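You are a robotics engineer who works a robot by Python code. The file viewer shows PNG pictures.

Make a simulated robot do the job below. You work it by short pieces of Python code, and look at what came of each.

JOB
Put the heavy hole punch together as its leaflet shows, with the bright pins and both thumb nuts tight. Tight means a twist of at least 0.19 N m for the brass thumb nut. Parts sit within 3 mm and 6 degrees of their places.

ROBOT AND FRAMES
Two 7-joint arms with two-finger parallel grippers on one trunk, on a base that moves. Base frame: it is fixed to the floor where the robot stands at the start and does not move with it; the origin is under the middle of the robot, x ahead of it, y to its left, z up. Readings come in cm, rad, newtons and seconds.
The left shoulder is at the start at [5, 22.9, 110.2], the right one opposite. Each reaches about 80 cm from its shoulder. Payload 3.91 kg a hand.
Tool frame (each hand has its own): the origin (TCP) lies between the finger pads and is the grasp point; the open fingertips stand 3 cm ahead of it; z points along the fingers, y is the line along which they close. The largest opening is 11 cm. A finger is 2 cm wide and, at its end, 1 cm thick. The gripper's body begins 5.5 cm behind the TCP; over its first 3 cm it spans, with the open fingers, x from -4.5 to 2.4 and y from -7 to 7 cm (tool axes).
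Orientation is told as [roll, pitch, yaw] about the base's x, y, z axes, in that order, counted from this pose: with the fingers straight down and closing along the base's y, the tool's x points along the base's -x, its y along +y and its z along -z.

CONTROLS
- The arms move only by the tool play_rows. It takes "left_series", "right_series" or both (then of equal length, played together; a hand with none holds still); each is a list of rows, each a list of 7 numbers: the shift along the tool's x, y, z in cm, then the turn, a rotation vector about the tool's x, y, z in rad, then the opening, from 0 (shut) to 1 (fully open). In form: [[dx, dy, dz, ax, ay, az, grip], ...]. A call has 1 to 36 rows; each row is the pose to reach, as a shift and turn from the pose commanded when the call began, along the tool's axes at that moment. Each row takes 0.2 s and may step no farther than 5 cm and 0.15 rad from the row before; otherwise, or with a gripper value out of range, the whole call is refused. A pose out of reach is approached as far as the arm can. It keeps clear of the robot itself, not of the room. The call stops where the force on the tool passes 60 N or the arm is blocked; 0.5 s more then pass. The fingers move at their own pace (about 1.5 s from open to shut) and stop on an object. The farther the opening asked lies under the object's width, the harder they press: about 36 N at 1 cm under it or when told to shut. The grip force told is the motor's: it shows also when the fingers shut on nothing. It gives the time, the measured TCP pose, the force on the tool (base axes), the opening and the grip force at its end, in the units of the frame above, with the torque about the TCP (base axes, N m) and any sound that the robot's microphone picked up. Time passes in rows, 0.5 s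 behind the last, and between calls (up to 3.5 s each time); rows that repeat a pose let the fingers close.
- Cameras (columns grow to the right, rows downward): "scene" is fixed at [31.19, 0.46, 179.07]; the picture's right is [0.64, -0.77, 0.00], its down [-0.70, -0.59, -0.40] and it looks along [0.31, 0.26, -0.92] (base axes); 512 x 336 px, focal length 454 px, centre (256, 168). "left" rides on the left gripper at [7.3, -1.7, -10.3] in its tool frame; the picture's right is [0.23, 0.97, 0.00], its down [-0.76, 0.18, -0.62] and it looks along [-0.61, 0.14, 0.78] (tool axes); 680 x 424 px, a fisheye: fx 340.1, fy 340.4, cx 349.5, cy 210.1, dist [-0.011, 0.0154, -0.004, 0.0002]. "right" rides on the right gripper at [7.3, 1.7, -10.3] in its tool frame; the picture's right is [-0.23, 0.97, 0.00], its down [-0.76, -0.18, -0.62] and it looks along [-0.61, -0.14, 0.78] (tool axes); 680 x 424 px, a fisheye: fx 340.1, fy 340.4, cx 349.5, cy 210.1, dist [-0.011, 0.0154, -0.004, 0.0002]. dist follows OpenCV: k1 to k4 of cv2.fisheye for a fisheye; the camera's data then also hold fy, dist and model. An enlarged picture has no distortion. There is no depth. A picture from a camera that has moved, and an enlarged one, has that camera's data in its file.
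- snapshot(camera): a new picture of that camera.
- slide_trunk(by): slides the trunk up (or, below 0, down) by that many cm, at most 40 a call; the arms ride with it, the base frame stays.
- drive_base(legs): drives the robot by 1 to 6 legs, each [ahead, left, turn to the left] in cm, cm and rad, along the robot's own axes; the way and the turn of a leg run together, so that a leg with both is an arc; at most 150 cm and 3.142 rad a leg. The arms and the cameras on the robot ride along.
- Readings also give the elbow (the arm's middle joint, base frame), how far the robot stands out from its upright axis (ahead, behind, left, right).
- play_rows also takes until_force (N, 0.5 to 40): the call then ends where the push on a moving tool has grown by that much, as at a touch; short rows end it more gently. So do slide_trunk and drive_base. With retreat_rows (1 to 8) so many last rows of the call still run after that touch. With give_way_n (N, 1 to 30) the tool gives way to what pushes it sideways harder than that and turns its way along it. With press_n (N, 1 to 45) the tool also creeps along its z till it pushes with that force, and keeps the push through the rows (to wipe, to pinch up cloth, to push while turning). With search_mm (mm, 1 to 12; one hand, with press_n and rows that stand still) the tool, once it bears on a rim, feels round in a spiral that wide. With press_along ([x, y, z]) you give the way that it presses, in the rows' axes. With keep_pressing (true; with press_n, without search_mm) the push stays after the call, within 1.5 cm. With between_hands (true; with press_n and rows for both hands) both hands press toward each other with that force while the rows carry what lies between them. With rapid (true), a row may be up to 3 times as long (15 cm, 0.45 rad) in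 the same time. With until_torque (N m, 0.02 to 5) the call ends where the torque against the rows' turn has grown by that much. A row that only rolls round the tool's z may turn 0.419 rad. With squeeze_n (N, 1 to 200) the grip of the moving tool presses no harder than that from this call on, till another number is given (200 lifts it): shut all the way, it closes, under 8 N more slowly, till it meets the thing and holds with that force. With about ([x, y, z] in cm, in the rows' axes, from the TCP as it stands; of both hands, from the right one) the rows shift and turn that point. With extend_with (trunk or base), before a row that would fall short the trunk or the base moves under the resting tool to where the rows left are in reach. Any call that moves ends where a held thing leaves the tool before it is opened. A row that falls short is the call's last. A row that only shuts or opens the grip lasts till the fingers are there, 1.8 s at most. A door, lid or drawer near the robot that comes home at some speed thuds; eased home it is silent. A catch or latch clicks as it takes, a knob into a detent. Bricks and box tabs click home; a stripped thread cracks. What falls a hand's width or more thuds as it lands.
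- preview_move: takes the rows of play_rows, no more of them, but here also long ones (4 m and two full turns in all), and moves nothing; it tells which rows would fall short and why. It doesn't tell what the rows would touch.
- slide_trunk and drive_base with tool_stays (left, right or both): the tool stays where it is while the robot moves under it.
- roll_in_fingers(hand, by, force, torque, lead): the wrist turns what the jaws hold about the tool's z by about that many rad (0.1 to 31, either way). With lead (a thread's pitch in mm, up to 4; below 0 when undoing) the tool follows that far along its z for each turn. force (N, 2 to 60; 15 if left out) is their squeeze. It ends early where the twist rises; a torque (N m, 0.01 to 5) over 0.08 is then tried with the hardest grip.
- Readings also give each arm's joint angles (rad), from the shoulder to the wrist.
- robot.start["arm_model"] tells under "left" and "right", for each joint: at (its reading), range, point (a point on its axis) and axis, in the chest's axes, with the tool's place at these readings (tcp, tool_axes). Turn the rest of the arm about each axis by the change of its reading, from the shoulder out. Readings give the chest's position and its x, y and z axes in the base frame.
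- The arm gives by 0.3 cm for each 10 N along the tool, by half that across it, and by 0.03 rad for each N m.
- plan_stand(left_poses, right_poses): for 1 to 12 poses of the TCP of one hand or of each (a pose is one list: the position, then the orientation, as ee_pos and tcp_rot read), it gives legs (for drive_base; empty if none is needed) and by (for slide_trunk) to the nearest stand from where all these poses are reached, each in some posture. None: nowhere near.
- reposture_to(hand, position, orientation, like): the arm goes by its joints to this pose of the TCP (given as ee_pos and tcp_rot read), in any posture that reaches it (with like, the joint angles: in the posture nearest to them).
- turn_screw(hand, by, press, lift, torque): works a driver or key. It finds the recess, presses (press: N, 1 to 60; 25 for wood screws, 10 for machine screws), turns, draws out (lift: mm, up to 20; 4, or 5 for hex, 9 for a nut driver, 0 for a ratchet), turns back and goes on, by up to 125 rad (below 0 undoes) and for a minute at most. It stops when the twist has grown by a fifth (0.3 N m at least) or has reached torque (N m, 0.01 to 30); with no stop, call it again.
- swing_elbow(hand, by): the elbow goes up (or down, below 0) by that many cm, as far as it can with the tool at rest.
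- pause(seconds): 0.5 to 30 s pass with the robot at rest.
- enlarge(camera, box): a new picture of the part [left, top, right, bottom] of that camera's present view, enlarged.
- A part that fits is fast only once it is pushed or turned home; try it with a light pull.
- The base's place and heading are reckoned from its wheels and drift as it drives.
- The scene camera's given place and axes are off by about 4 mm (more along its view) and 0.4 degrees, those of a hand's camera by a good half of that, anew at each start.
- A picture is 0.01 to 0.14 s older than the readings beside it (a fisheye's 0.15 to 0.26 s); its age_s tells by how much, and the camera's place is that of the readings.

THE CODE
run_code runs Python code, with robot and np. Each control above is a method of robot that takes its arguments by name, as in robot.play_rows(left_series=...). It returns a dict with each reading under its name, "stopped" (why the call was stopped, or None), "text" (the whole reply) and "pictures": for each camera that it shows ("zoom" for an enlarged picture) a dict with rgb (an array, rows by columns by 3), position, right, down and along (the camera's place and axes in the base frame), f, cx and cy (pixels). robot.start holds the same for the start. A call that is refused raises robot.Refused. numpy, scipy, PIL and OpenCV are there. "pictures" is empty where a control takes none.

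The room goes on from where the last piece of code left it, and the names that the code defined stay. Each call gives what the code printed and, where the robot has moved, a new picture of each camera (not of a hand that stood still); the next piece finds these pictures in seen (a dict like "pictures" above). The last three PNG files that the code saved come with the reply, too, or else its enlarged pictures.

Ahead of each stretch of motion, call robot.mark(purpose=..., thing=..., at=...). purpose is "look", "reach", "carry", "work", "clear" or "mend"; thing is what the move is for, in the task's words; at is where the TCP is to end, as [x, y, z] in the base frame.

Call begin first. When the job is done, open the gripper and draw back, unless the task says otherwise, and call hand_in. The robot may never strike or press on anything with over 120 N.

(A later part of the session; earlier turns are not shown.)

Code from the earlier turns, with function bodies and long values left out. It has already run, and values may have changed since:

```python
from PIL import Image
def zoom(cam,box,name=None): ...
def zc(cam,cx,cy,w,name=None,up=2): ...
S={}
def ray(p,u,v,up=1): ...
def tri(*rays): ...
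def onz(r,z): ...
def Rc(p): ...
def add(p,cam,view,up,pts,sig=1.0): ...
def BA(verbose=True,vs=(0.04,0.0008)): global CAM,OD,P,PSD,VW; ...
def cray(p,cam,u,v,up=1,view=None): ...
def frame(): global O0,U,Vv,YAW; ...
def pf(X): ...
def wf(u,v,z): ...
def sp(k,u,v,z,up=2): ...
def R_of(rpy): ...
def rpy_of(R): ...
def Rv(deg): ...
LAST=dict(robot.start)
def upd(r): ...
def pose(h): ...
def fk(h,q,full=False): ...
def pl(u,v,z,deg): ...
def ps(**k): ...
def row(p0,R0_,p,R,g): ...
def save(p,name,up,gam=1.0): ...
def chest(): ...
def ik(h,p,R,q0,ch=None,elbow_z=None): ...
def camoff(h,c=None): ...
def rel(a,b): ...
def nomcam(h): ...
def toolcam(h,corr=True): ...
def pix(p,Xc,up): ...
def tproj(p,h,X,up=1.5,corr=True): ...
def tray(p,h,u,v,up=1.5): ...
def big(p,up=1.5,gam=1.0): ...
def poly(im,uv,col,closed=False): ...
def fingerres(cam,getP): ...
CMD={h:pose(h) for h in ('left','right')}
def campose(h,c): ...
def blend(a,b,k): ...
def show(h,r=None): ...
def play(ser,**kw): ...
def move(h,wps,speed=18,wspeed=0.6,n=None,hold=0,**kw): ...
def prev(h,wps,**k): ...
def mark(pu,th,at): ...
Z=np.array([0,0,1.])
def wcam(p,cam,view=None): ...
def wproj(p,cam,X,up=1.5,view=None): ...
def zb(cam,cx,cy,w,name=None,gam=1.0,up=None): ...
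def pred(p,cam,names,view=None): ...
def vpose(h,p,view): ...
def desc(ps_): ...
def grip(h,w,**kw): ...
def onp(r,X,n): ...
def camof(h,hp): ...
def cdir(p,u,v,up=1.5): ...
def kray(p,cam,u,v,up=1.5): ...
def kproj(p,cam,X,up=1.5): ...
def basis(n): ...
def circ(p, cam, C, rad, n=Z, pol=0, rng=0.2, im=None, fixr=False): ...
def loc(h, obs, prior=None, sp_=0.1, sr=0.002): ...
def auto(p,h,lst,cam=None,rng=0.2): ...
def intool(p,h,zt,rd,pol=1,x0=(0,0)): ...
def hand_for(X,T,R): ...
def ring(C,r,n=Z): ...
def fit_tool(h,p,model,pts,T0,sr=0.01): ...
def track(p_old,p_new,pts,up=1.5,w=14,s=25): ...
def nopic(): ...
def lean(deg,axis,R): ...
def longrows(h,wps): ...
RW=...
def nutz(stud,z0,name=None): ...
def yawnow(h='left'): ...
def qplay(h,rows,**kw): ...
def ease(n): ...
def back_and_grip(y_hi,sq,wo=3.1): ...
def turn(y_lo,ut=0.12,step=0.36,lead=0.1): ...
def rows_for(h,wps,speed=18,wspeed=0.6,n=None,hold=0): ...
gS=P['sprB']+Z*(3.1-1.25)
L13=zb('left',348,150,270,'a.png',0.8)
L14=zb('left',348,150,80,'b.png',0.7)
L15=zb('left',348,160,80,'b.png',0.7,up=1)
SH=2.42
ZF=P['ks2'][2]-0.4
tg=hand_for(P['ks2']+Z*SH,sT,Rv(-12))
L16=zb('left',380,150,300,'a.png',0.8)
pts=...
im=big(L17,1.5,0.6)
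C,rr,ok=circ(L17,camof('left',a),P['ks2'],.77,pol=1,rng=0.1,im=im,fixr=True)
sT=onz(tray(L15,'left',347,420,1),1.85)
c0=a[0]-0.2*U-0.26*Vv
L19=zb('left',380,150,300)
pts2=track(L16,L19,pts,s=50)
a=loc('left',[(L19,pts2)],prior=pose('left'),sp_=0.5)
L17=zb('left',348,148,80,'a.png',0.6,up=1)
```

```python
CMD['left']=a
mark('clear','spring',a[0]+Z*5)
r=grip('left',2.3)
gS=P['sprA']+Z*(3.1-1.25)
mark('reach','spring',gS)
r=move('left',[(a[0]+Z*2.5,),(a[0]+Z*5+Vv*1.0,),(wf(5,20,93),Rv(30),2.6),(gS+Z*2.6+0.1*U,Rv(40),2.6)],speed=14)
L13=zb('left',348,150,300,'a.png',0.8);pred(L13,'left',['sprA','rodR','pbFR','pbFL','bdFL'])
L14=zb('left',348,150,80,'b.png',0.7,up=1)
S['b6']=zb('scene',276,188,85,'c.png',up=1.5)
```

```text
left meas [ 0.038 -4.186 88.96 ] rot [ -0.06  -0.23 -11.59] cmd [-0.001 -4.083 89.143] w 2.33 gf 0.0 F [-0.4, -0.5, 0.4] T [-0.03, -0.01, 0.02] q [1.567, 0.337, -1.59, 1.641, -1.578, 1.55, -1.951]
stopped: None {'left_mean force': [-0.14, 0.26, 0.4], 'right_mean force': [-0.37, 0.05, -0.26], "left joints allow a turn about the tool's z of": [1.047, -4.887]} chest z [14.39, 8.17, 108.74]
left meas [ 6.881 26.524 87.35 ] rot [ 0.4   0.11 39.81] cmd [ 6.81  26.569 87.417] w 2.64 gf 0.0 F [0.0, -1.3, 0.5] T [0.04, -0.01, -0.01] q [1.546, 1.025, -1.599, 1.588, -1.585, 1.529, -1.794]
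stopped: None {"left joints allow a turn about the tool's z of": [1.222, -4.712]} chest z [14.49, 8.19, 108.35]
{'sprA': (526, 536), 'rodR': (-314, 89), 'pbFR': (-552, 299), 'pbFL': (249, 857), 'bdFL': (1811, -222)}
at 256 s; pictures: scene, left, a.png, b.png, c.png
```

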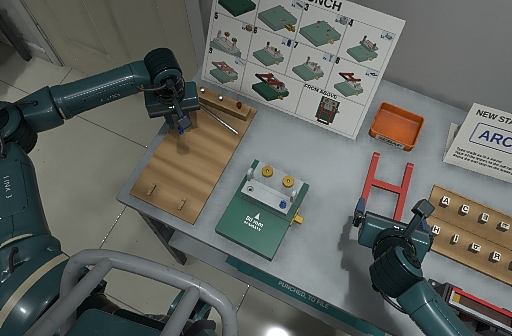

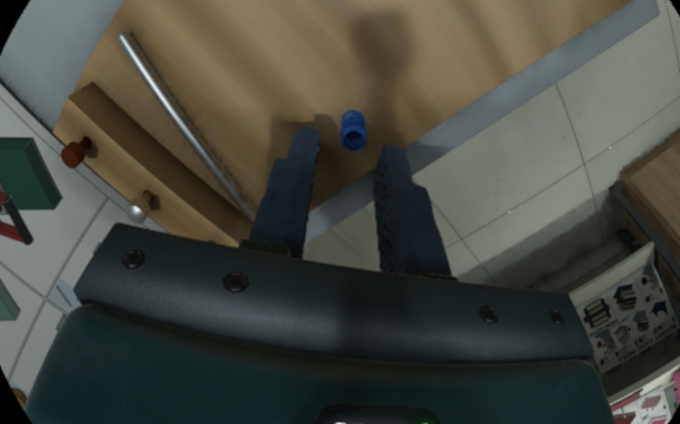

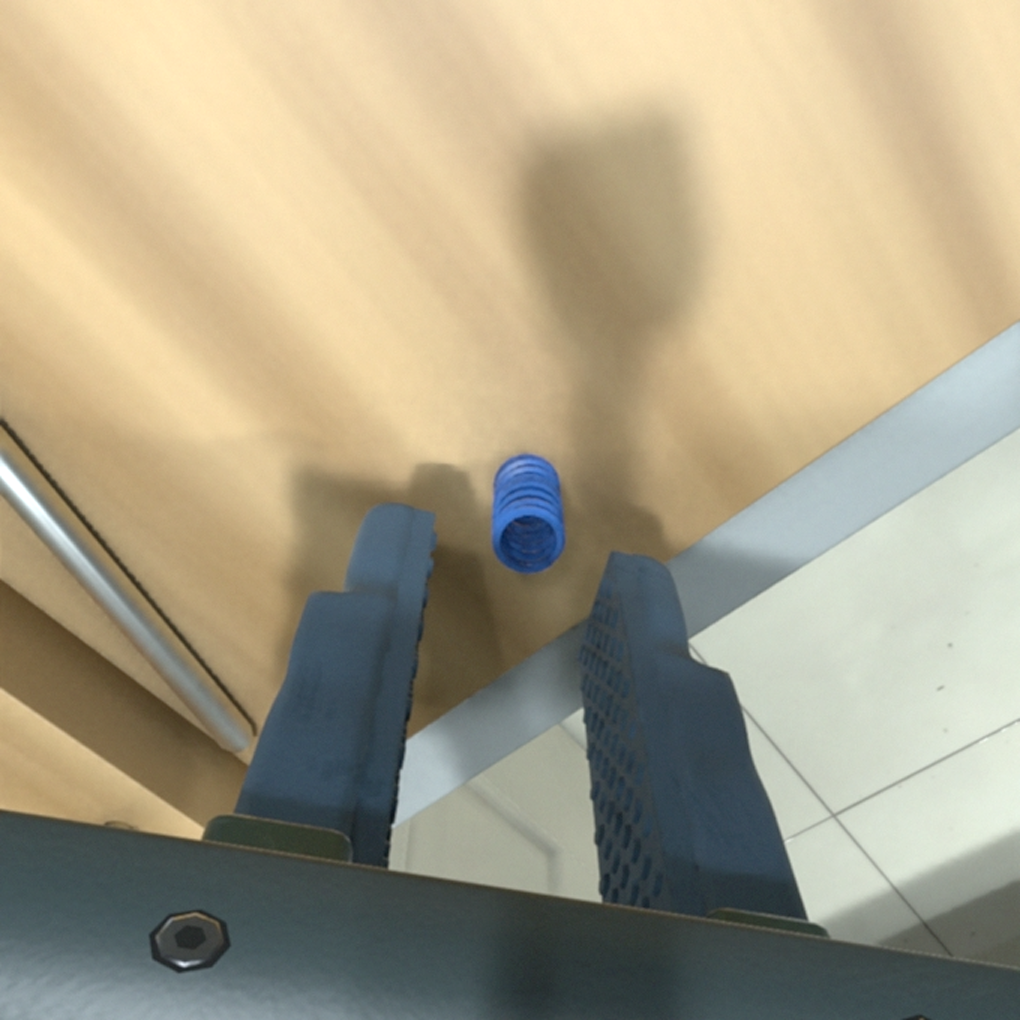

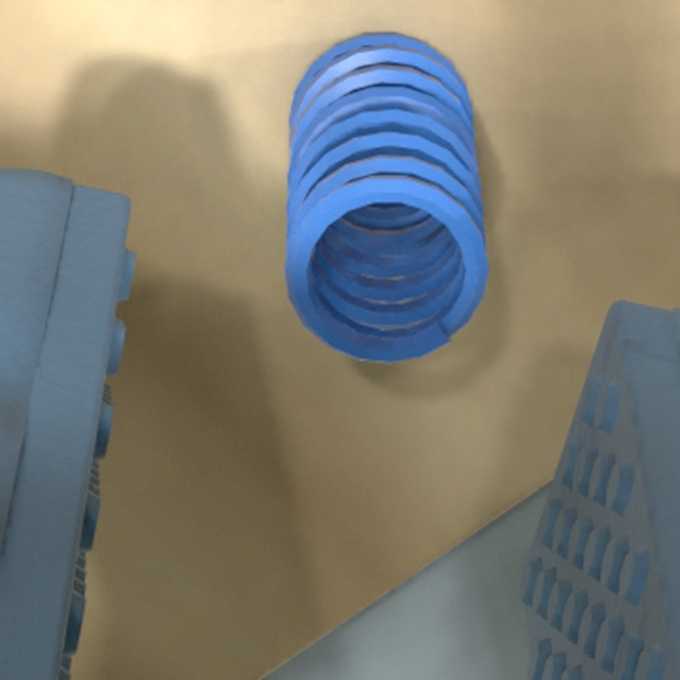

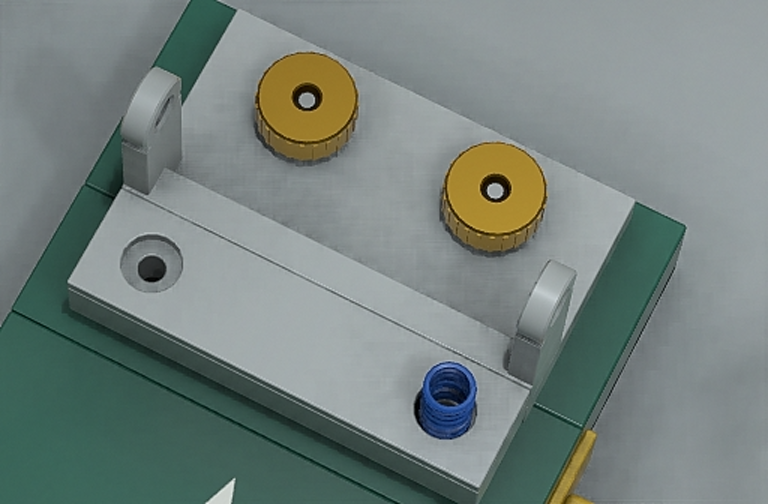

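```python
LP=zb('left',150,130,210,'c.png',0.8);pred(LP,'left',['pbFR','pinB','rodR','rodL']);LPs=L14
a=loc('left',[(L14,dict(sprA=(386.5*1.5,269*1.5)))])
CMD['left']=(a[0],blend(CMD['left'],a,0.7)[1])
r=move('left',[(gS,Rv(40),2.3)],speed=6)
r=grip('left',0,squeeze_n=9)
assert 1.0<LAST['left_width']<1.4
tg=hand_for(P['ks1']+Z*SH,[0,0,1.85],Rv(20))
mark('carry','spring',tg-0.4*Z)
r=move('left',[(gS+Z*5,),(wf(1,11,94.5),Rv(24)),(wf(-0.3,4.3,94),Rv(20)),(tg+Z*0.8,Rv(20))],speed=14)
L16=zb('left',320,150,300,'a.png',0.8);pred(L16,'left',['ks1','ks2','kf1','kf2','stL','stR','lnRL','lnFL','tri','triL','triR'])
L17=zb('left',348,148,80,'b.png',0.6,up=1)
```

```text
{'pbFR': (274, 447), 'pinB': (634, 857), 'rodR': (494, 253), 'rodL': (1011, 858)}
loc (array([ 6.99 , 26.431, 87.475]), array([ 0.18,  0.04, 39.92])) res [0.1] cmd [ 6.81  26.569 87.417]
left meas [ 6.702 26.643 84.72 ] rot [ 0.4   0.11 39.81] cmd [ 6.71  26.569 84.817] w 2.3 gf 0.1 F [0.5, 0.2, -0.3] T [-0.02, -0.01, -0.02] q [1.496, 1.026, -1.613, 1.59, -1.613, 1.471, -1.794]
stopped: None {"left joints allow a turn about the tool's z of": [1.222, -4.712]} chest z [14.49, 8.19, 108.35]
left meas [ 6.692 26.645 84.74 ] rot [ 0.    0.17 39.81] cmd [ 6.71  26.569 84.817] w 1.16 gf 14.3 F [-0.5, 0.8, 0.4] T [0.01, -0.02, 0.01] q [1.494, 1.031, -1.609, 1.593, -1.611, 1.466, -1.796]
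stopped: None {'left_mean force': [-0.01, 0.15, 0.05], 'right_mean force': [0.18, -0.01, -0.03], "left joints allow a turn about the tool's z of": [1.222, -4.712]} chest z [14.49, 8.18, 108.35]
left meas [-0.188  4.196 90.32 ] rot [ 0.06  0.06 19.98] cmd [-0.002  3.976 90.434] w 1.15 gf 13.5 F [0.9, -0.7, -0.3] T [-0.02, 0.02, -0.01] q [1.595, 0.593, -1.564, 1.813, -1.545, 1.587, -1.487]
stopped: None {"left joints allow a turn about the tool's z of": [1.396, -4.538]} chest z [14.64, 8.22, 108.32]
{'ks1': (612, 538), 'ks2': (157, 269), 'kf1': (728, 522), 'kf2': (68, 105), 'stL': (409, 715), 'stR': (154, 594), 'lnRL': (679, 622), 'lnFL': (789, 483), 'tri': (512, 207), 'triL': (584, 142), 'triR': (528, 99)}
at 262 s; pictures: scene, left, c.png, a.png, b.png
```

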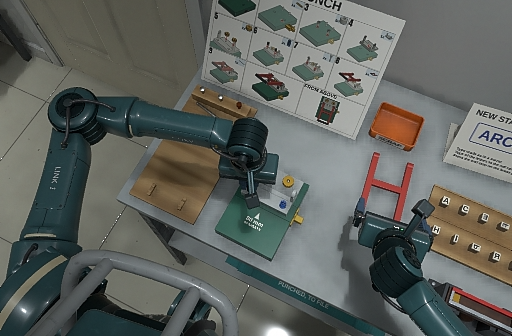

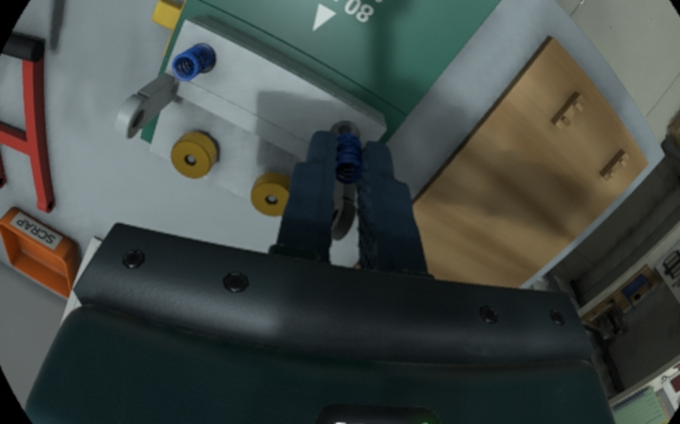

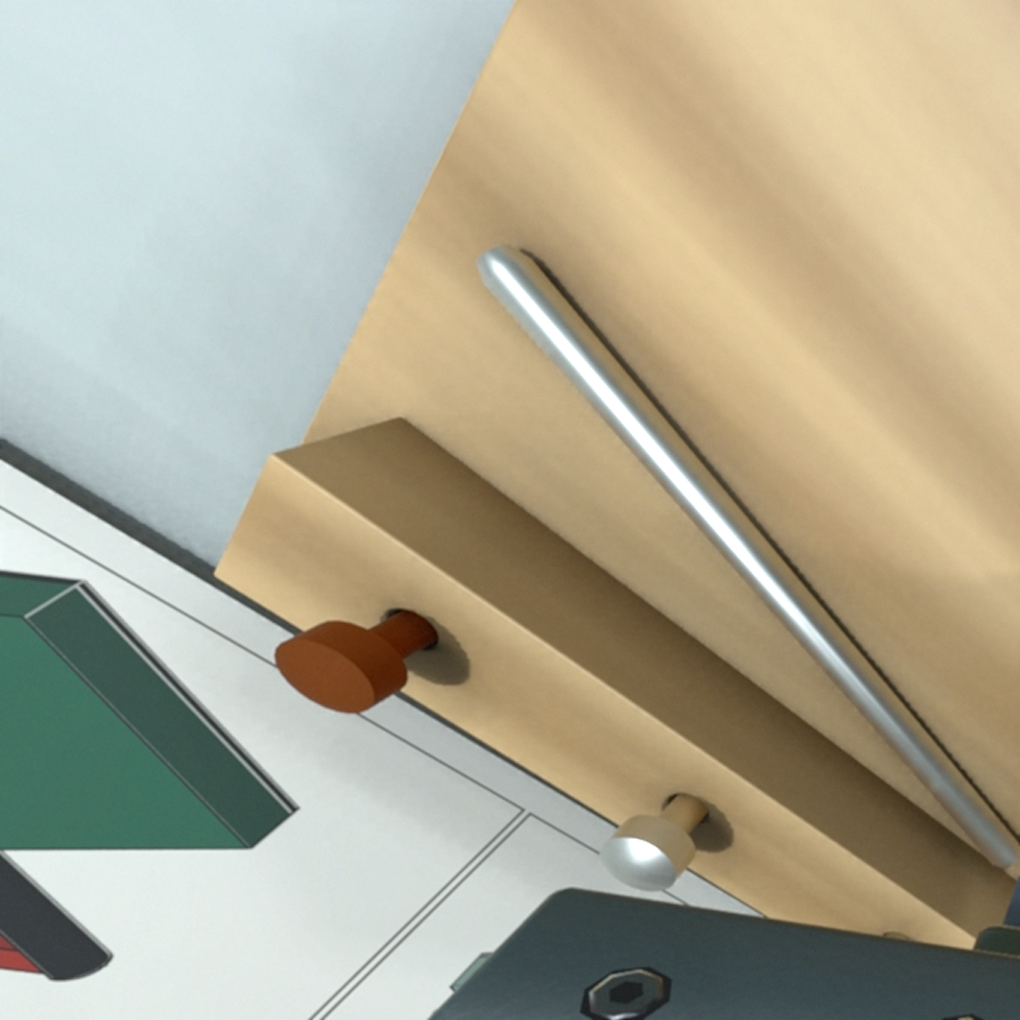

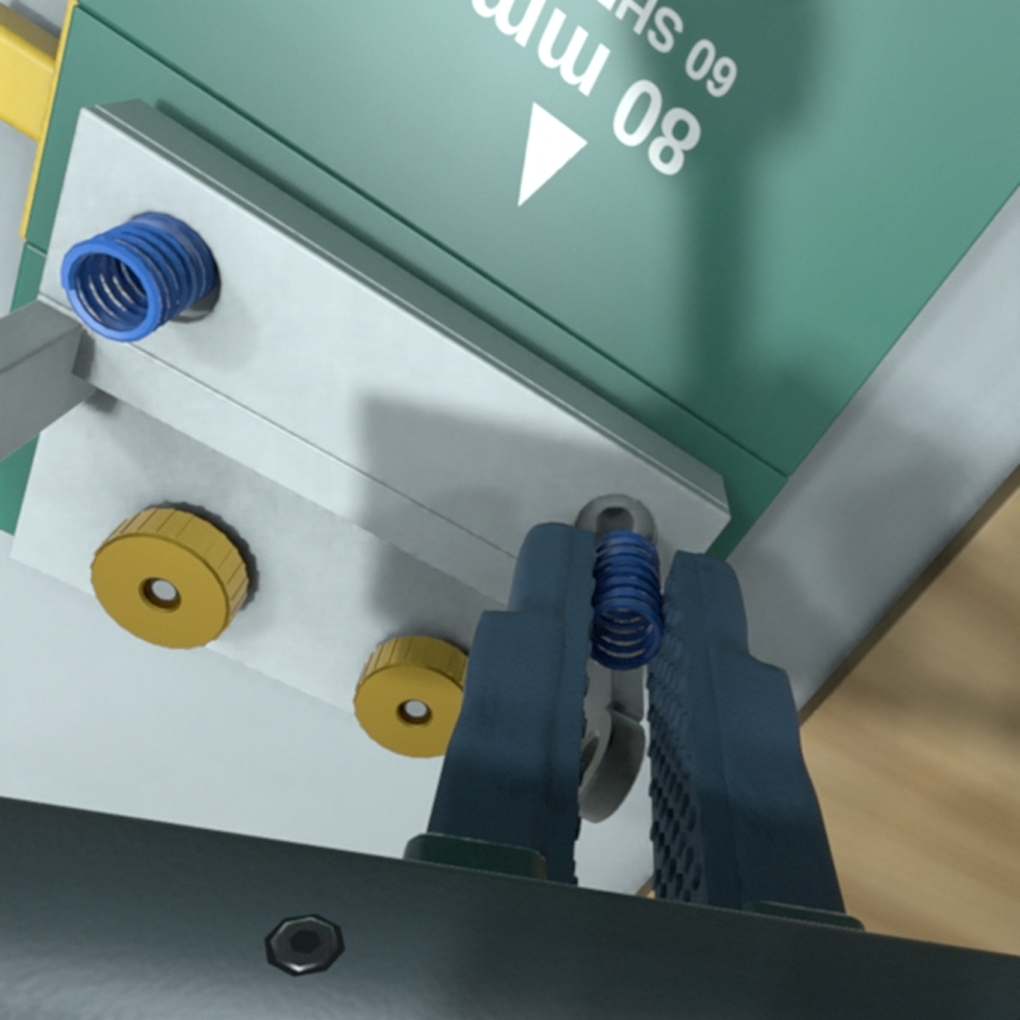

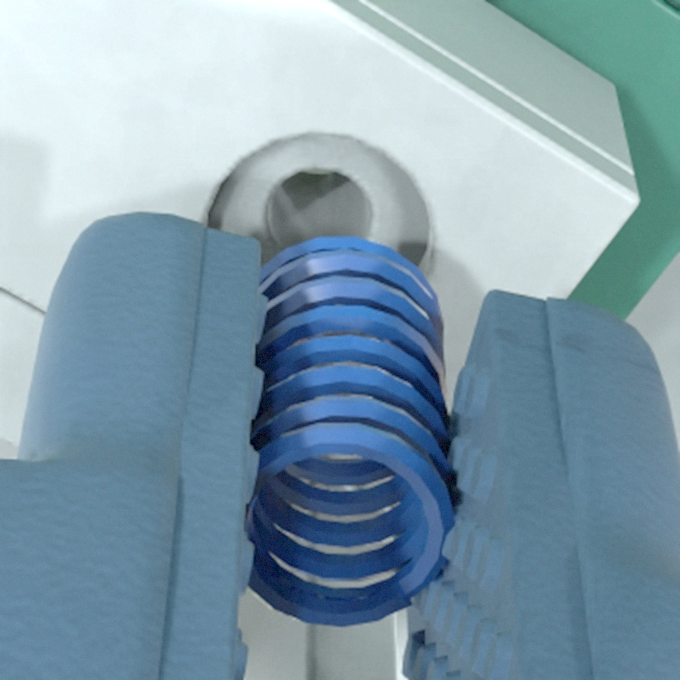

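```python
pts=dict(kf1=(730,517),kf2=(80,107),stL=(415,708),stR=(163,590),lnFL=(788,478),lnRR=(25,243),lnFR=(75,6),tri=(519,208),triL=(589,143),triR=(534,100))
a=loc('left',[(L16,pts)],sp_=0.3);PTS_L=(L16,pts)
C,rr,ok=circ(L17,camof('left',a),P['ks1'],.77,pol=1,rng=0.1,fixr=True);print(pf(C),rr,ok)
sT=onz(tray(L17,'left',349,523,1),1.8);ft=a[0]+a[1]@(sT+[0,0,SH]);print(sT,'spring foot',pf(ft))
sh=(C+P['ks1'])/2-ft;sh[2]=0;assert np.linalg.norm(sh)<0.4
CMD['left']=(a[0],blend(CMD['left'],a,0.5)[1]);c0=a[0]+sh*1.1
r=move('left',[(c0-0.35*Z,),(c0-(ft[2]-ZF+0.3)*Z,)],speed=1.2,until_force=3)
L19=zb('left',320,150,300);pts2=track(L16,L19,pts,s=50);a=loc('left',[(L19,pts2)],prior=pose('left'),sp_=0.5)
print('spring foot',pf(a[0]+a[1]@(sT+[0,0,SH])))
L17=zb('left',348,148,80,'a.png',0.6,up=1)
```

```text
loc (array([-0.11 ,  4.057, 90.685]), array([ 0.02,  0.04, 19.91])) res [0.2 1.2 0.5 0.8 1.5 0.6 1.4 1.1 0.7 0.6] cmd [-0.002  3.976 90.434]
[ 0.013  3.981 85.364] 0.77 32
[0.016 0.062 1.8  ] spring foot [-0.15   4.11  86.465]
left meas [ 0.019  3.918 89.24 ] rot [-0.06 -0.06 19.87] cmd [ 0.019  3.918 89.24 ] w 1.15 gf 13.7 F [-0.3, -0.2, 0.0] T [-0.01, -0.03, 0.01] q [1.574, 0.588, -1.576, 1.805, -1.567, 1.566, -1.491]
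stopped: stopped in row 9 (left hand): the force on the tool changed by as much as was asked; the commanded pose now lies on the row's line, as far along as the tool got {"left joints allow a turn about the tool's z of": [1.396, -4.363], 'stopped in row 9 (left hand)': "the force on the tool changed by as much as was asked; the commanded pose now lies on the row's line, as far along as the tool got"} chest z [14.64, 8.21, 108.31]
lost lnFR
loc (array([ 0.098,  3.954, 89.121]), array([-0.08, -0.01, 19.84])) res [ 0.7  1.6  0.7  1.5  1.2 16.3  1.1  0.8  0.8] cmd [ 0.019  3.918 89.24 ]
spring foot [ 0.064  4.001 84.901]
at 264 s; pictures: scene, left, a.png
```

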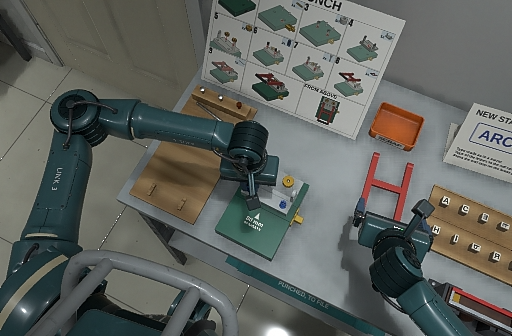

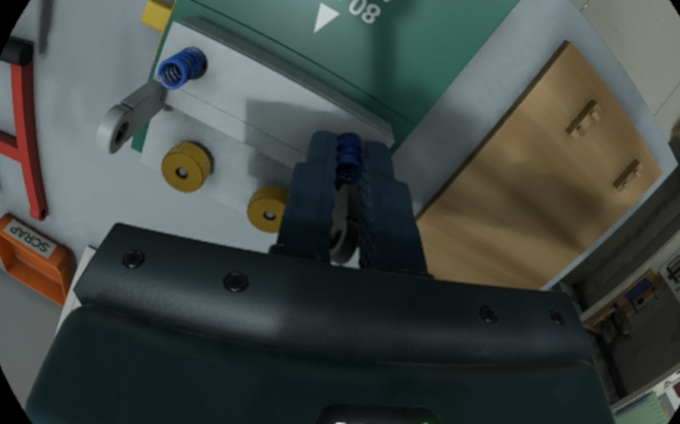

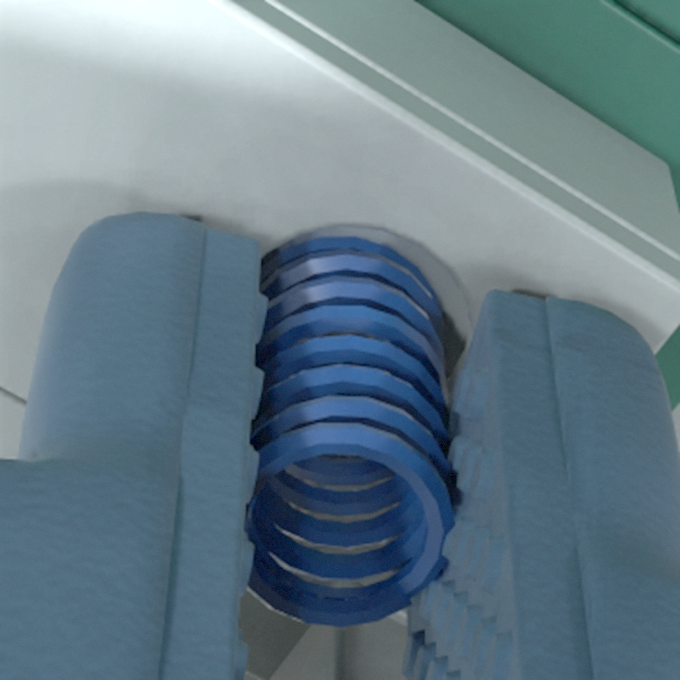

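```python
CMD['left']=a
r=move('left',[(a[0]+a[1][:,0]*0.1,)],n=2)
mark('clear','spring',a[0]+Z*5)
r=grip('left',2.3)
c0=CMD['left'][0]
gP=P['pinB']+Z*(3.1-0.8)
mark('reach','bright pin',gP)
r=move('left',[(c0+Z*2.5,),(c0+Z*5+Vv*0.3,),(wf(13,17,94),Rv(45),2.6),(gP+Z*2.4,Rv(55),2.6)],speed=14)
L13=zb('left',348,150,300,'a.png',0.8);pred(L13,'left',['pinA','pinB','rodR','pbFR','pbFL'])
L14=zb('left',348,140,80,'b.png',0.7);pred(L14,'left',['pinB'])
S['b6']=zb('scene',276,188,85,'c.png',up=1.5)
```

```text
left meas [-0.204  3.975 89.09 ] rot [-0.06 -0.06 19.87] cmd [ 0.004  3.92  89.121] w 1.15 gf 14.0 F [0.0, -0.7, -0.1] T [-0.02, 0.0, 0.01] q [1.574, 0.588, -1.576, 1.806, -1.569, 1.566, -1.489]
stopped: None {"left joints allow a turn about the tool's z of": [1.396, -4.363]} chest z [14.64, 8.21, 108.31]
left meas [-0.216  3.967 89.08 ] rot [-0.06 -0.06 19.87] cmd [ 0.004  3.92  89.121] w 2.21 gf 0.1 F [0.5, 0.5, 0.3] T [0.0, 0.0, 0.02] q [1.574, 0.586, -1.576, 1.808, -1.569, 1.566, -1.489]
stopped: None {'left_mean force': [0.24, 0.06, -0.07], 'right_mean force': [-0.45, 0.52, 0.0], "left joints allow a turn about the tool's z of": [1.396, -4.363]} chest z [14.65, 8.22, 108.31]
left meas [17.748 21.708 89.75 ] rot [ 0.17  0.   54.7 ] cmd [17.891 21.573 89.695] w 2.54 gf 0.1 F [0.3, -0.3, 0.4] T [0.02, 0.02, -0.02] q [1.571, 0.606, -1.548, 0.97, -1.585, 1.592, -1.735]
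stopped: None {"left joints allow a turn about the tool's z of": [1.222, -4.712]} chest z [14.64, 8.22, 108.32]
{'pinA': (612, 744), 'pinB': (510, 541), 'rodR': (644, -118), 'pbFR': (384, 4), 'pbFL': (699, 748)}
{'pinB': (505, 529)}
at 269 s; pictures: scene, left, a.png, b.png, c.png
```

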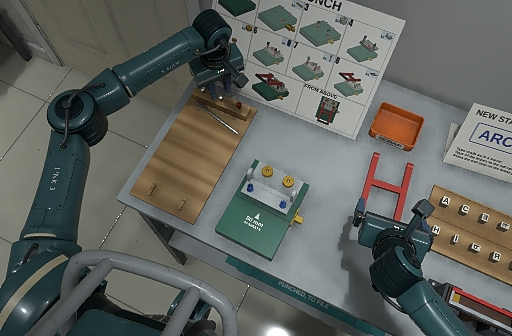

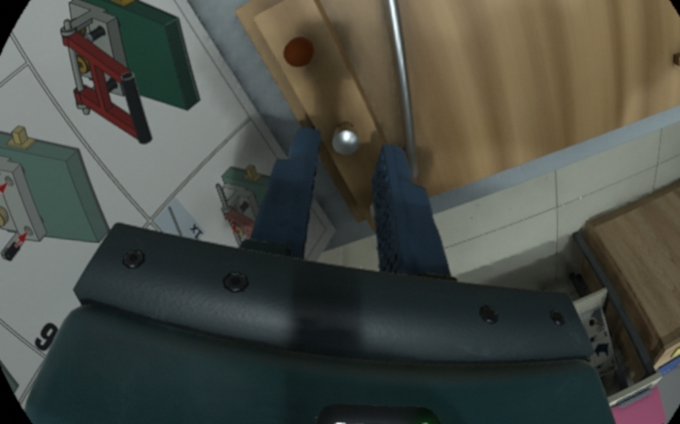

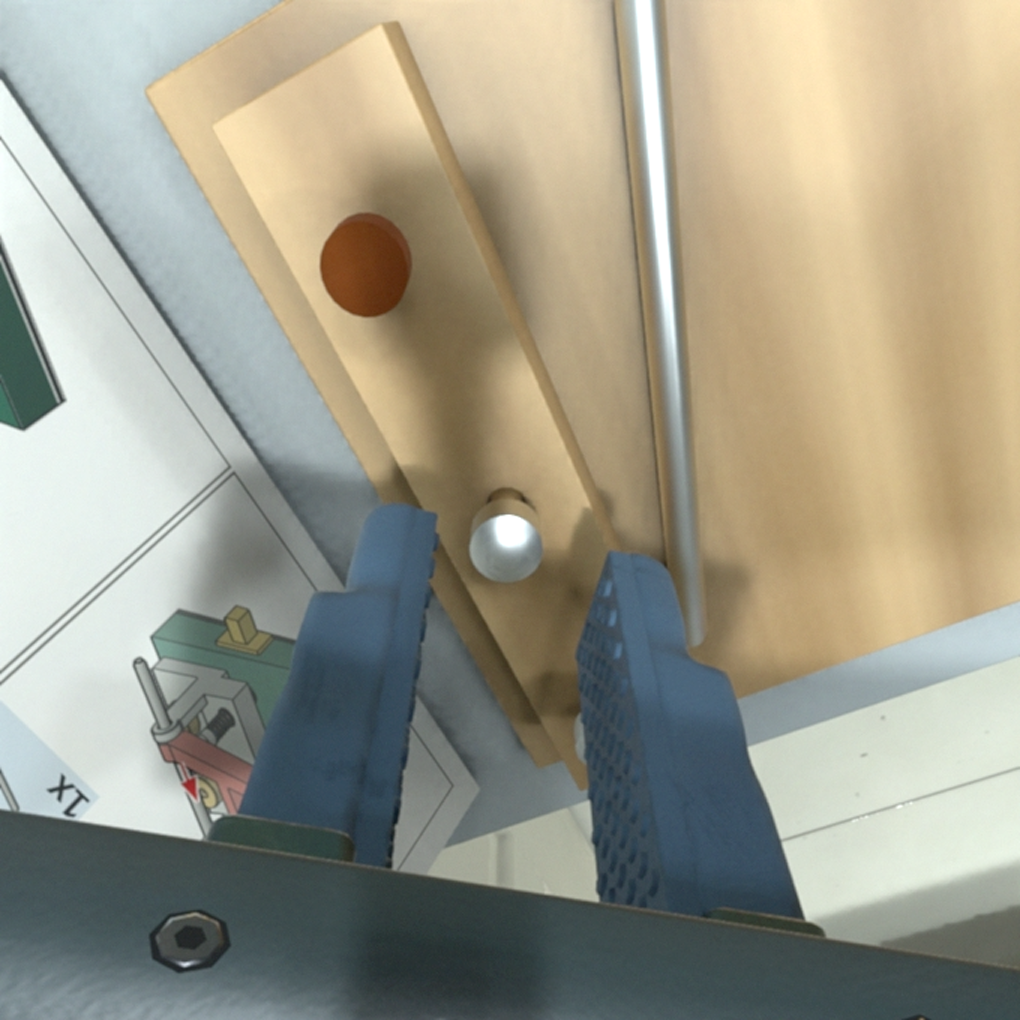

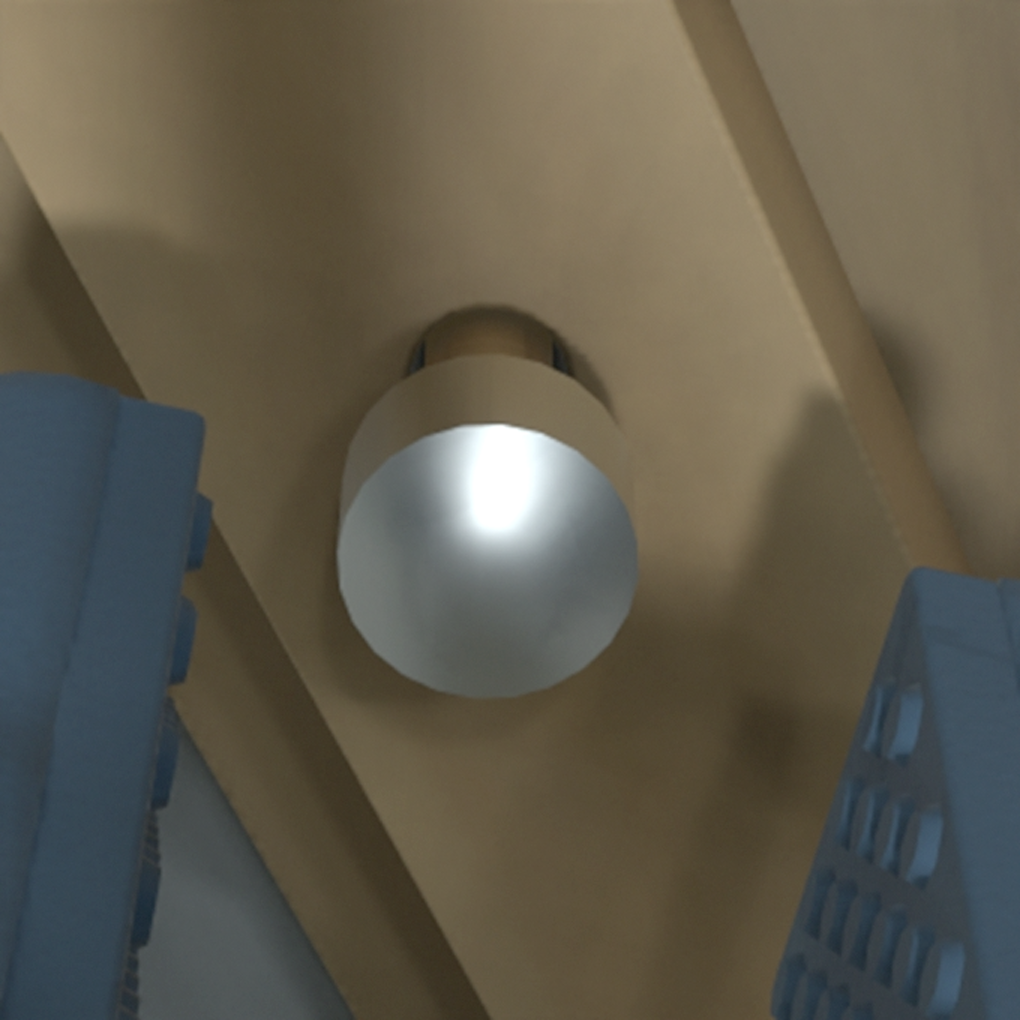

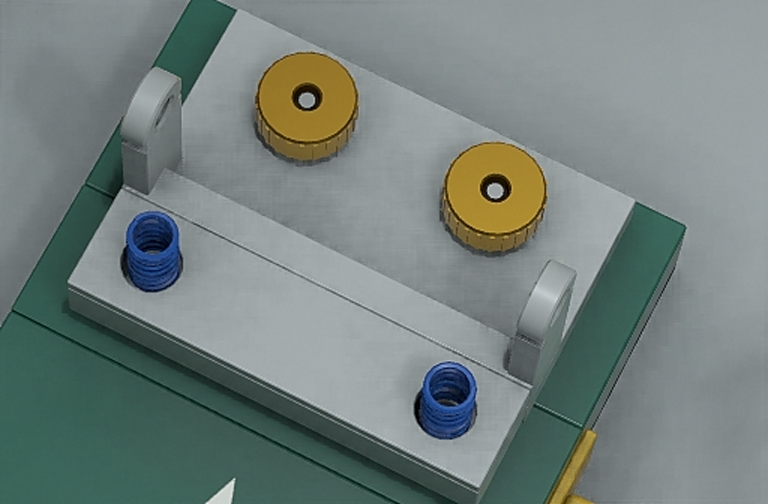

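```python
aLP=loc('left',[(LP,dict(pbFR=(272,455))),(LPs,dict(sprA=(386.5*1.5,269*1.5)))],prior=campose('left',LP),sp_=0.15)
cLP=camof('left',aLP)
for n,u1,u2 in (('pinBr',(519,148),(638,865)),('pbBR',(886,277),(214,575)),('pinCr',(741,241),(324,682))):
    P[n],e=tri(cray(S['pins'],'scene',*u1,2),kray(LP,cLP,*u2));print(n,pf(P[n]),e)
P['bdBR']=sp('pins',961,305,80.577)
a=loc('left',[(L14,dict(pinBr=(488,560))),(L13,dict(pbFR=(384,24),pbBR=(213,126),bdBR=(145,91),pinCr=(365,268)))],sp_=0.2)
cam=camof('left',a);print(circ(L14,cam,P['pinBr'],0.63,rng=0.1)[1:],pf(circ(L14,cam,P['pinBr'],0.63,rng=0.1)[0]))
im=big(L14,1.5,0.7)
for dz,rd in ((0,.63),(-0.68,.63),(P['pbFR'][2]-P['pinBr'][2],0.39)): poly(im,kproj(L14,cam,ring(P['pinBr']+dz*Z,rd)),(255,0,0))
Image.fromarray(im[250:750,250:750]).save('a.png')
sc=wcam(S['b6'],'scene')
for n in ('ks1','ks2'):
    C,rr,ok=circ(S['b6'],sc,P[n]+Z*1.92,0.63,pol=0,rng=0.2);print('spring top',n,pf(C),rr,ok)
```

```text
loc (array([ 7.003, 26.413, 87.471]), array([ 0.44,  0.08, 39.75])) res [1.1 0.3] cmd [17.891 21.573 89.695]
pinBr [17.911 21.62  84.979] [0.028, 0.028]
pbBR [19.661 14.213 83.157] [0.03, 0.03]
pinCr [18.106 16.649 85.012] [0.064, 0.064]
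loc (array([17.694, 21.311, 89.984]), array([ 0.1 ,  0.08, 54.83])) res [0.2 0.9 0.8 3.2 2.1] cmd [17.891 21.573 89.695]
(np.float64(0.653), 70) [17.921 21.635 84.979]
spring top ks1 [ 0.024  3.927 87.284] 0.637 52
spring top ks2 [-0.215 -3.991 87.291] 0.628 28
at 269 s; pictures: a.png
```

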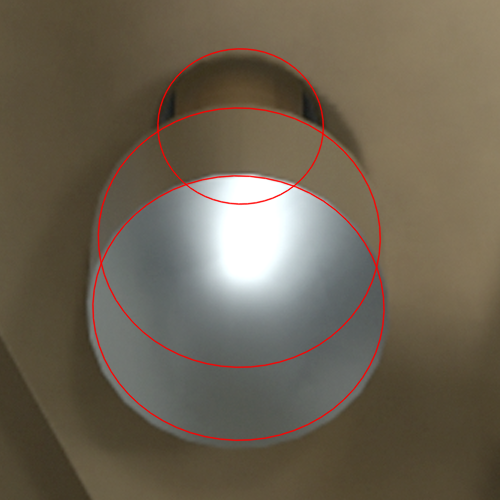

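```python
print('spring tops',pf(sp('b6',449,387.5,87.3,1.5)),pf(sp('b6',153,235,87.3,1.5)))
CMD['left']=(a[0],blend(CMD['left'],a,0.7)[1])
gP=P['pinBr']+Z*(3.1-0.6)
r=move('left',[(gP+Z*1.2,Rv(55),2.3),(gP,Rv(55),2.3)],speed=6)
r=grip('left',0,squeeze_n=15)
assert 1.05<LAST['left_width']<1.4
L15=zb('left',348,150,80);pT=intool(L15,'left',2.5,.65,pol=0)
PL=84.98-80.58
mark('carry','bright pin',wf(0,-4,90.6))
r=move('left',[(gP+Z*3.2,)],speed=2.5,until_force=6)
assert not r['stopped']
tg=hand_for(wf(-0.03,-4.02,87.4+PL),pT,Rv(-12))
r=move('left',[(gP+Z*8-U*1.5,),(wf(6,8,98.5),Rv(20)),(wf(0,-3.3,98),Rv(-10)),(tg+Z*0.8,Rv(-12))],speed=14)
L16=zb('left',380,150,300,'a.png',0.8);pred(L16,'left',['ks1','ks2','kf1','kf2','stL','stR','lnRR','lnFR','tri','triL','triR'])
L17=zb('left',348,125,130,'b.png',0.6)
R21=zb('right',95,262,130,'c.png',0.8)
```

```text
spring tops [-0.106 -4.072 87.3  ] [ 0.039  3.909 87.3  ]
left meas [17.979 21.935 87.17 ] rot [ 0.17 -0.06 55.16] cmd [17.911 21.62  87.479] w 2.27 gf 0.2 F [0.8, 0.3, -0.7] T [0.02, 0.0, 0.01] q [1.529, 0.595, -1.555, 0.944, -1.597, 1.546, -1.744]
stopped: None {"left joints allow a turn about the tool's z of": [1.222, -4.712]} chest z [14.65, 8.22, 108.31]
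left meas [17.977 21.926 87.17 ] rot [ 0.17 -0.06 55.28] cmd [17.911 21.62  87.479] w 1.22 gf 12.8 F [0.1, -0.3, -0.9] T [0.01, 0.04, 0.0] q [1.529, 0.595, -1.555, 0.944, -1.597, 1.546, -1.744]
stopped: None {'left_mean force': [-0.05, 0.07, 0.14], 'right_mean force': [-0.04, -0.13, -0.25], "left joints allow a turn about the tool's z of": [1.222, -4.712]} chest z [14.65, 8.21, 108.31]
in tool [0.044 0.044 2.5  ] 0.668 55
left meas [18.129 21.823 90.33 ] rot [ 0.17 -0.06 55.28] cmd [17.911 21.62  90.679] w 1.22 gf 13.3 F [-0.8, -0.6, 0.6] T [-0.01, 0.01, 0.01] q [1.58, 0.597, -1.543, 0.946, -1.587, 1.604, -1.742]
stopped: None {"left joints allow a turn about the tool's z of": [1.222, -4.712]} chest z [14.64, 8.22, 108.31]
left meas [ 0.231 -3.797 94.82 ] rot [ -0.11   0.06 -11.93] cmd [ 0.004 -4.072 95.1  ] w 1.22 gf 13.3 F [-0.2, 0.5, -0.6] T [0.0, -0.02, 0.0] q [1.642, 0.34, -1.497, 1.625, -1.497, 1.663, -1.97]
stopped: None {"left joints allow a turn about the tool's z of": [0.873, -5.061]} chest z [14.66, 8.22, 108.61]
{'ks1': (753, 444), 'ks2': (384, 436), 'kf1': (845, 380), 'kf2': (310, 369), 'stL': (639, 659), 'stR': (437, 655), 'lnRR': (267, 477), 'lnFR': (256, 310), 'tri': (572, 255), 'triL': (608, 179), 'triR': (559, 177)}
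at 277 s; pictures: scene, left, a.png, b.png, c.png
```

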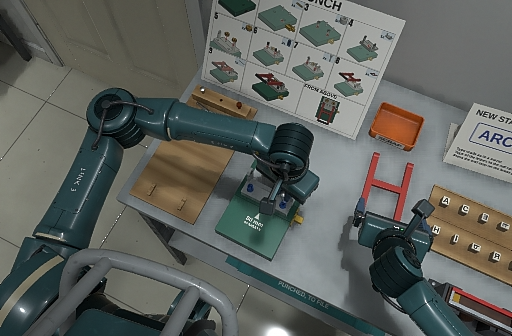

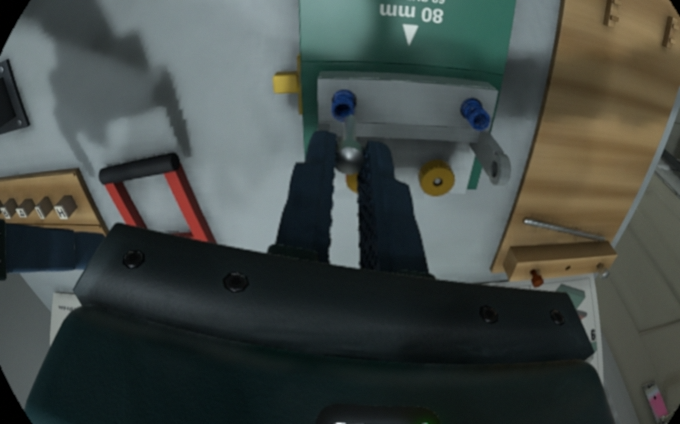

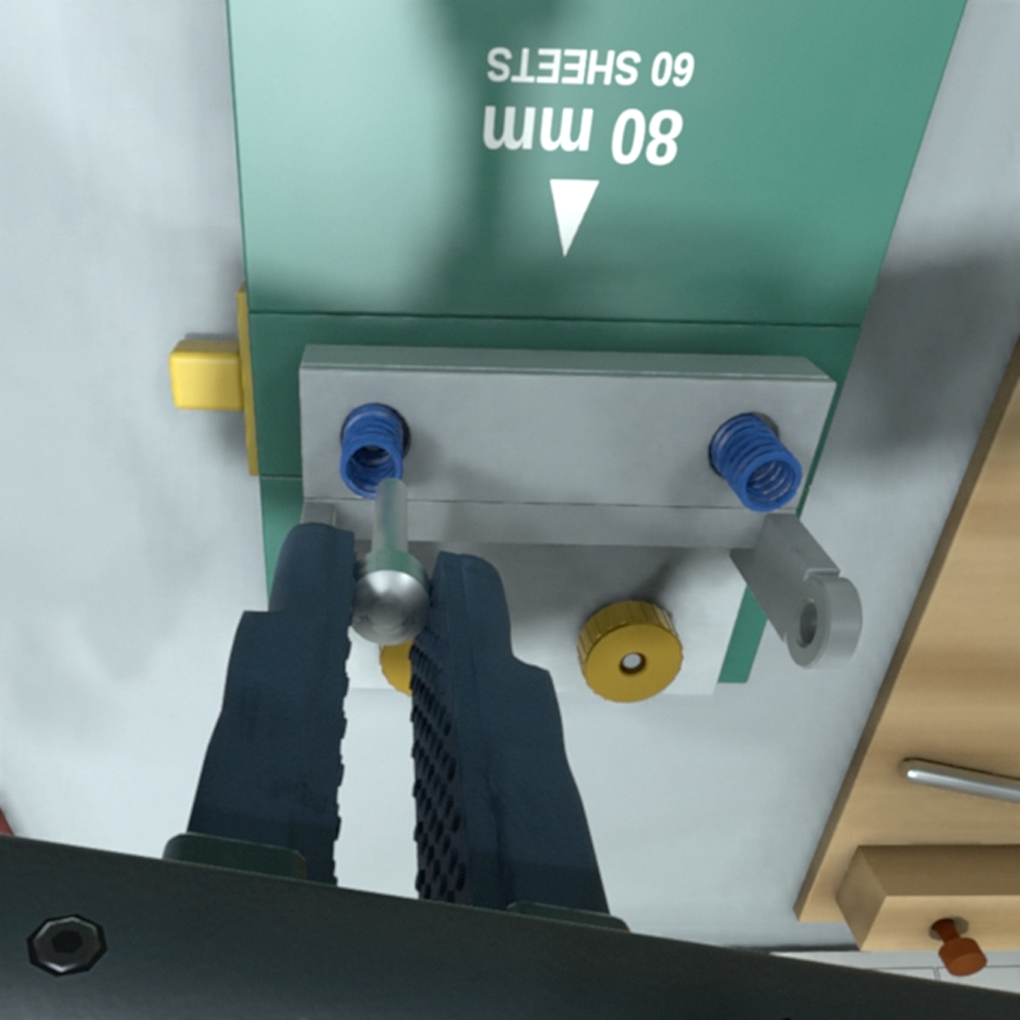

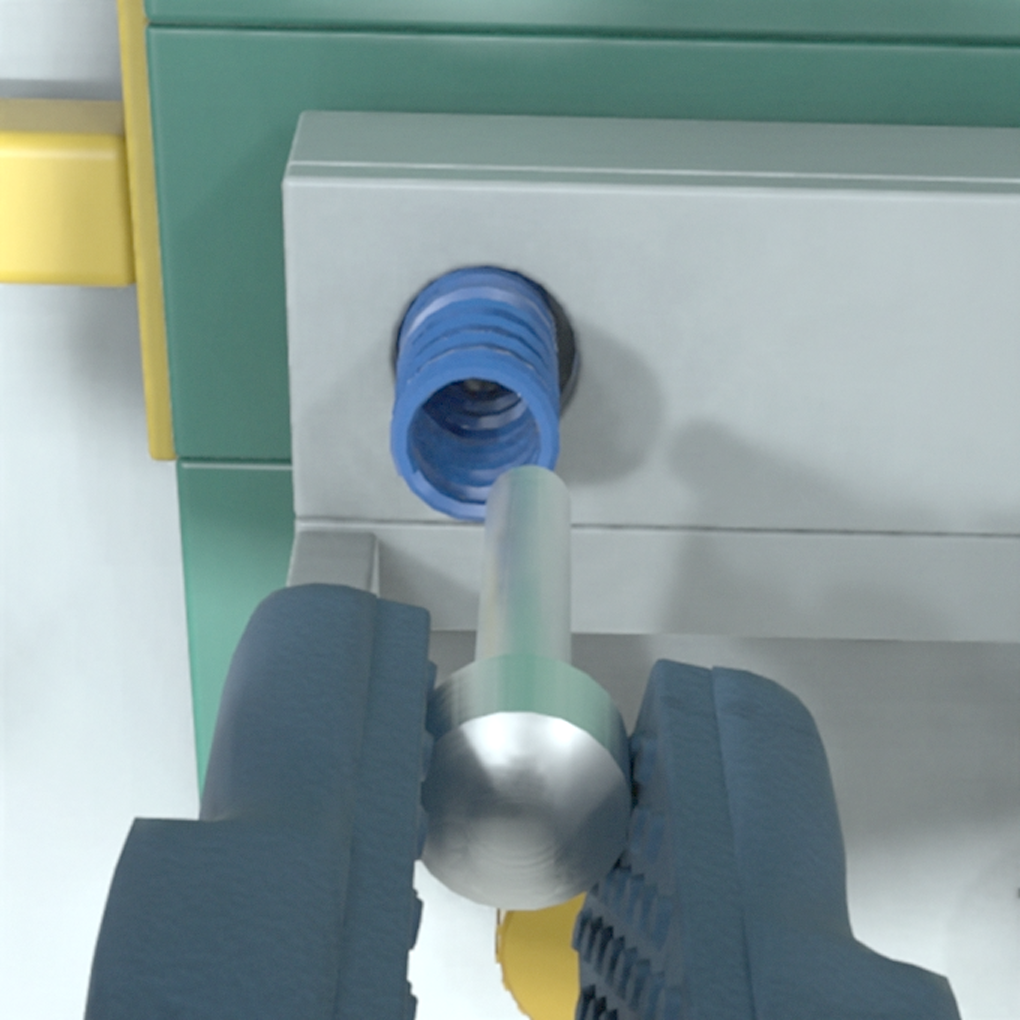

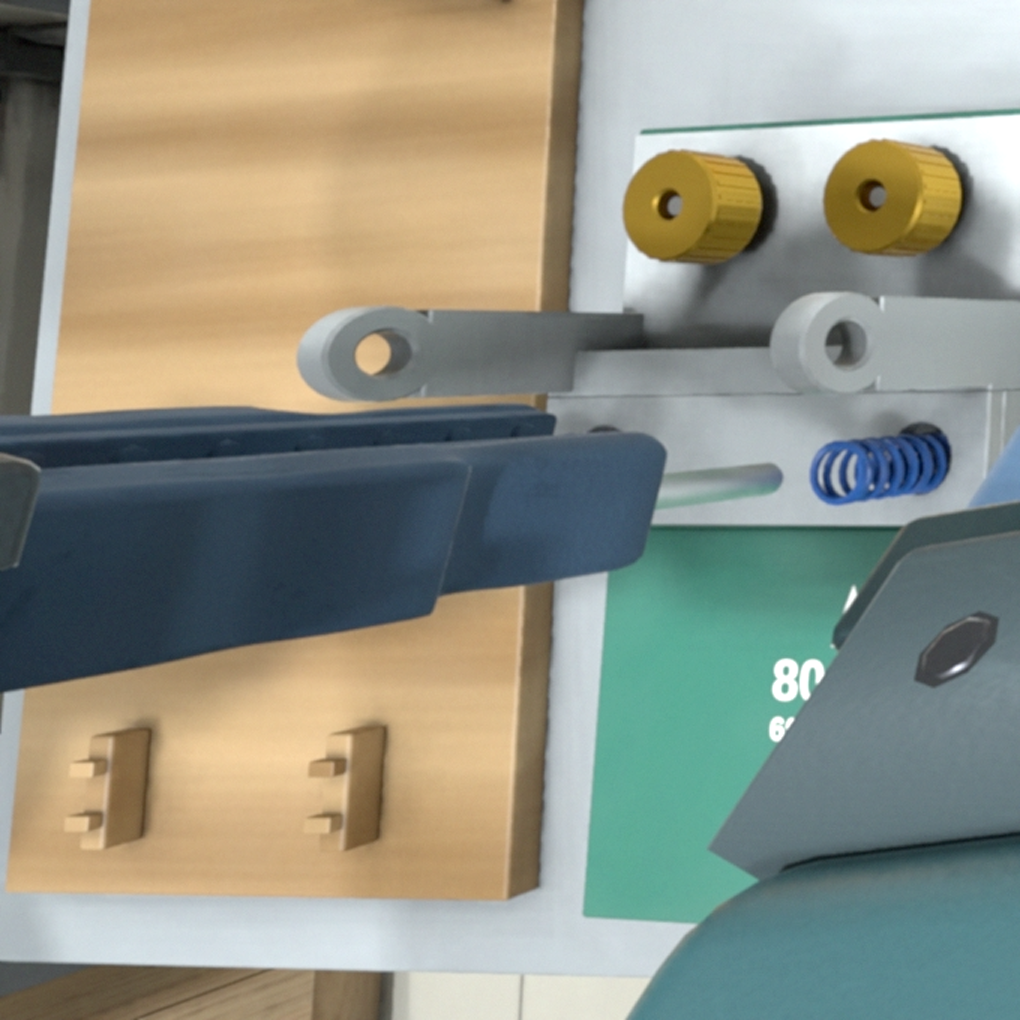

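```python
pts=dict(kf1=(837,382),kf2=(300,367),stL=(632,660),lnFR=(248,312),lnFL=(861,326),lnRR=(260,476),tri=(565,258),triL=(600,181),triR=(550,179),kearLi=(806,626))
a=loc('left',[(L16,pts)],sp_=0.3);cam=camof('left',a)
RW=loc('right',[(R21,dict(stL=(674,206),stR=(877,196),kearR=(847,343),kearLi=(383,353),kc1=(636,135),FL=(583,917)))],prior=RW,sp_=0.05,sr=0.001);RC=camof('right',RW)
tip,e=tri(kray(L17,cam,528,505),kray(R21,RC,772,478));print('tip',pf(tip),e,'tool',a[1].T@(tip-a[0]))
spt,e=tri(kray(L17,cam,475,440),kray(R21,RC,834,474));print('spring top',pf(spt),e)
pT=intool(L17,'left',2.5,.66,pol=0);print('rim',pf(a[0]+a[1]@pT))
print('shank',pf(onp(kray(R21,RC,665,490.5),tip,Vv)))
```

```text
loc (array([ 0.141, -3.797, 94.932]), array([ -0.11,  -0.04, -11.71])) res [0.9 1.8 0.4 0.4 0.7 0.9 0.9 0.5 0.2 2.5] cmd [ 0.004 -4.072 95.1  ]
loc (array([  3.815, -24.458,  95.919]), array([   0.36,   44.76, -171.56])) res [1.1 0.4 0.7 0.3 0.7 0.8] cmd [  4.  -24.5  96. ]
tip [-0.082 -3.705 88.346] [0.035, 0.035] tool [0.242 0.057 6.586]
spring top [-0.141 -4.085 87.407] [0.002, 0.002]
in tool [0.048 0.044 2.5  ] 0.667 57
rim [ 0.104 -3.749 92.432]
shank [-0.113 -3.705 90.228]
at 277 s; pictures: none, as the robot has not moved
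```

```python
tT=a[1].T@(tip-a[0])
CMD['left']=(a[0],blend(CMD['left'],a,0.5)[1])
def tipto(u,v,z): return hand_for(wf(u,v,z),tT,CMD['left'][1])
r=move('left',[(tipto(-0.07,-4.06,87.9),),(tipto(-0.05,-4.05,87.2),),(tipto(-0.01,-4.03,85.25),)],speed=1.5,until_force=3)
L19=zb('left',380,150,300,'a.png',0.8);pred(L19,'left',list(pts))
R21=zb('right',125,262,70,'c.png',0.8)
```

```text
left meas [ 0.223 -4.133 91.65 ] rot [ -0.11   0.06 -11.82] cmd [ 0.214 -4.129 91.836] w 1.22 gf 13.4 F [-0.5, 0.2, 0.0] T [-0.01, 0.01, -0.03] q [1.592, 0.335, -1.531, 1.625, -1.548, 1.614, -1.969]
stopped: None {"left joints allow a turn about the tool's z of": [0.873, -4.887]} chest z [14.67, 8.22, 108.61]
{'kf1': (926, 431), 'kf2': (303, 417), 'stL': (676, 735), 'lnFR': (242, 345), 'lnFL': (948, 361), 'lnRR': (256, 530), 'tri': (607, 283), 'triL': (651, 196), 'triR': (593, 194), 'kearLi': (898, 713)}
at 280 s; pictures: scene, left, a.png, c.png
```

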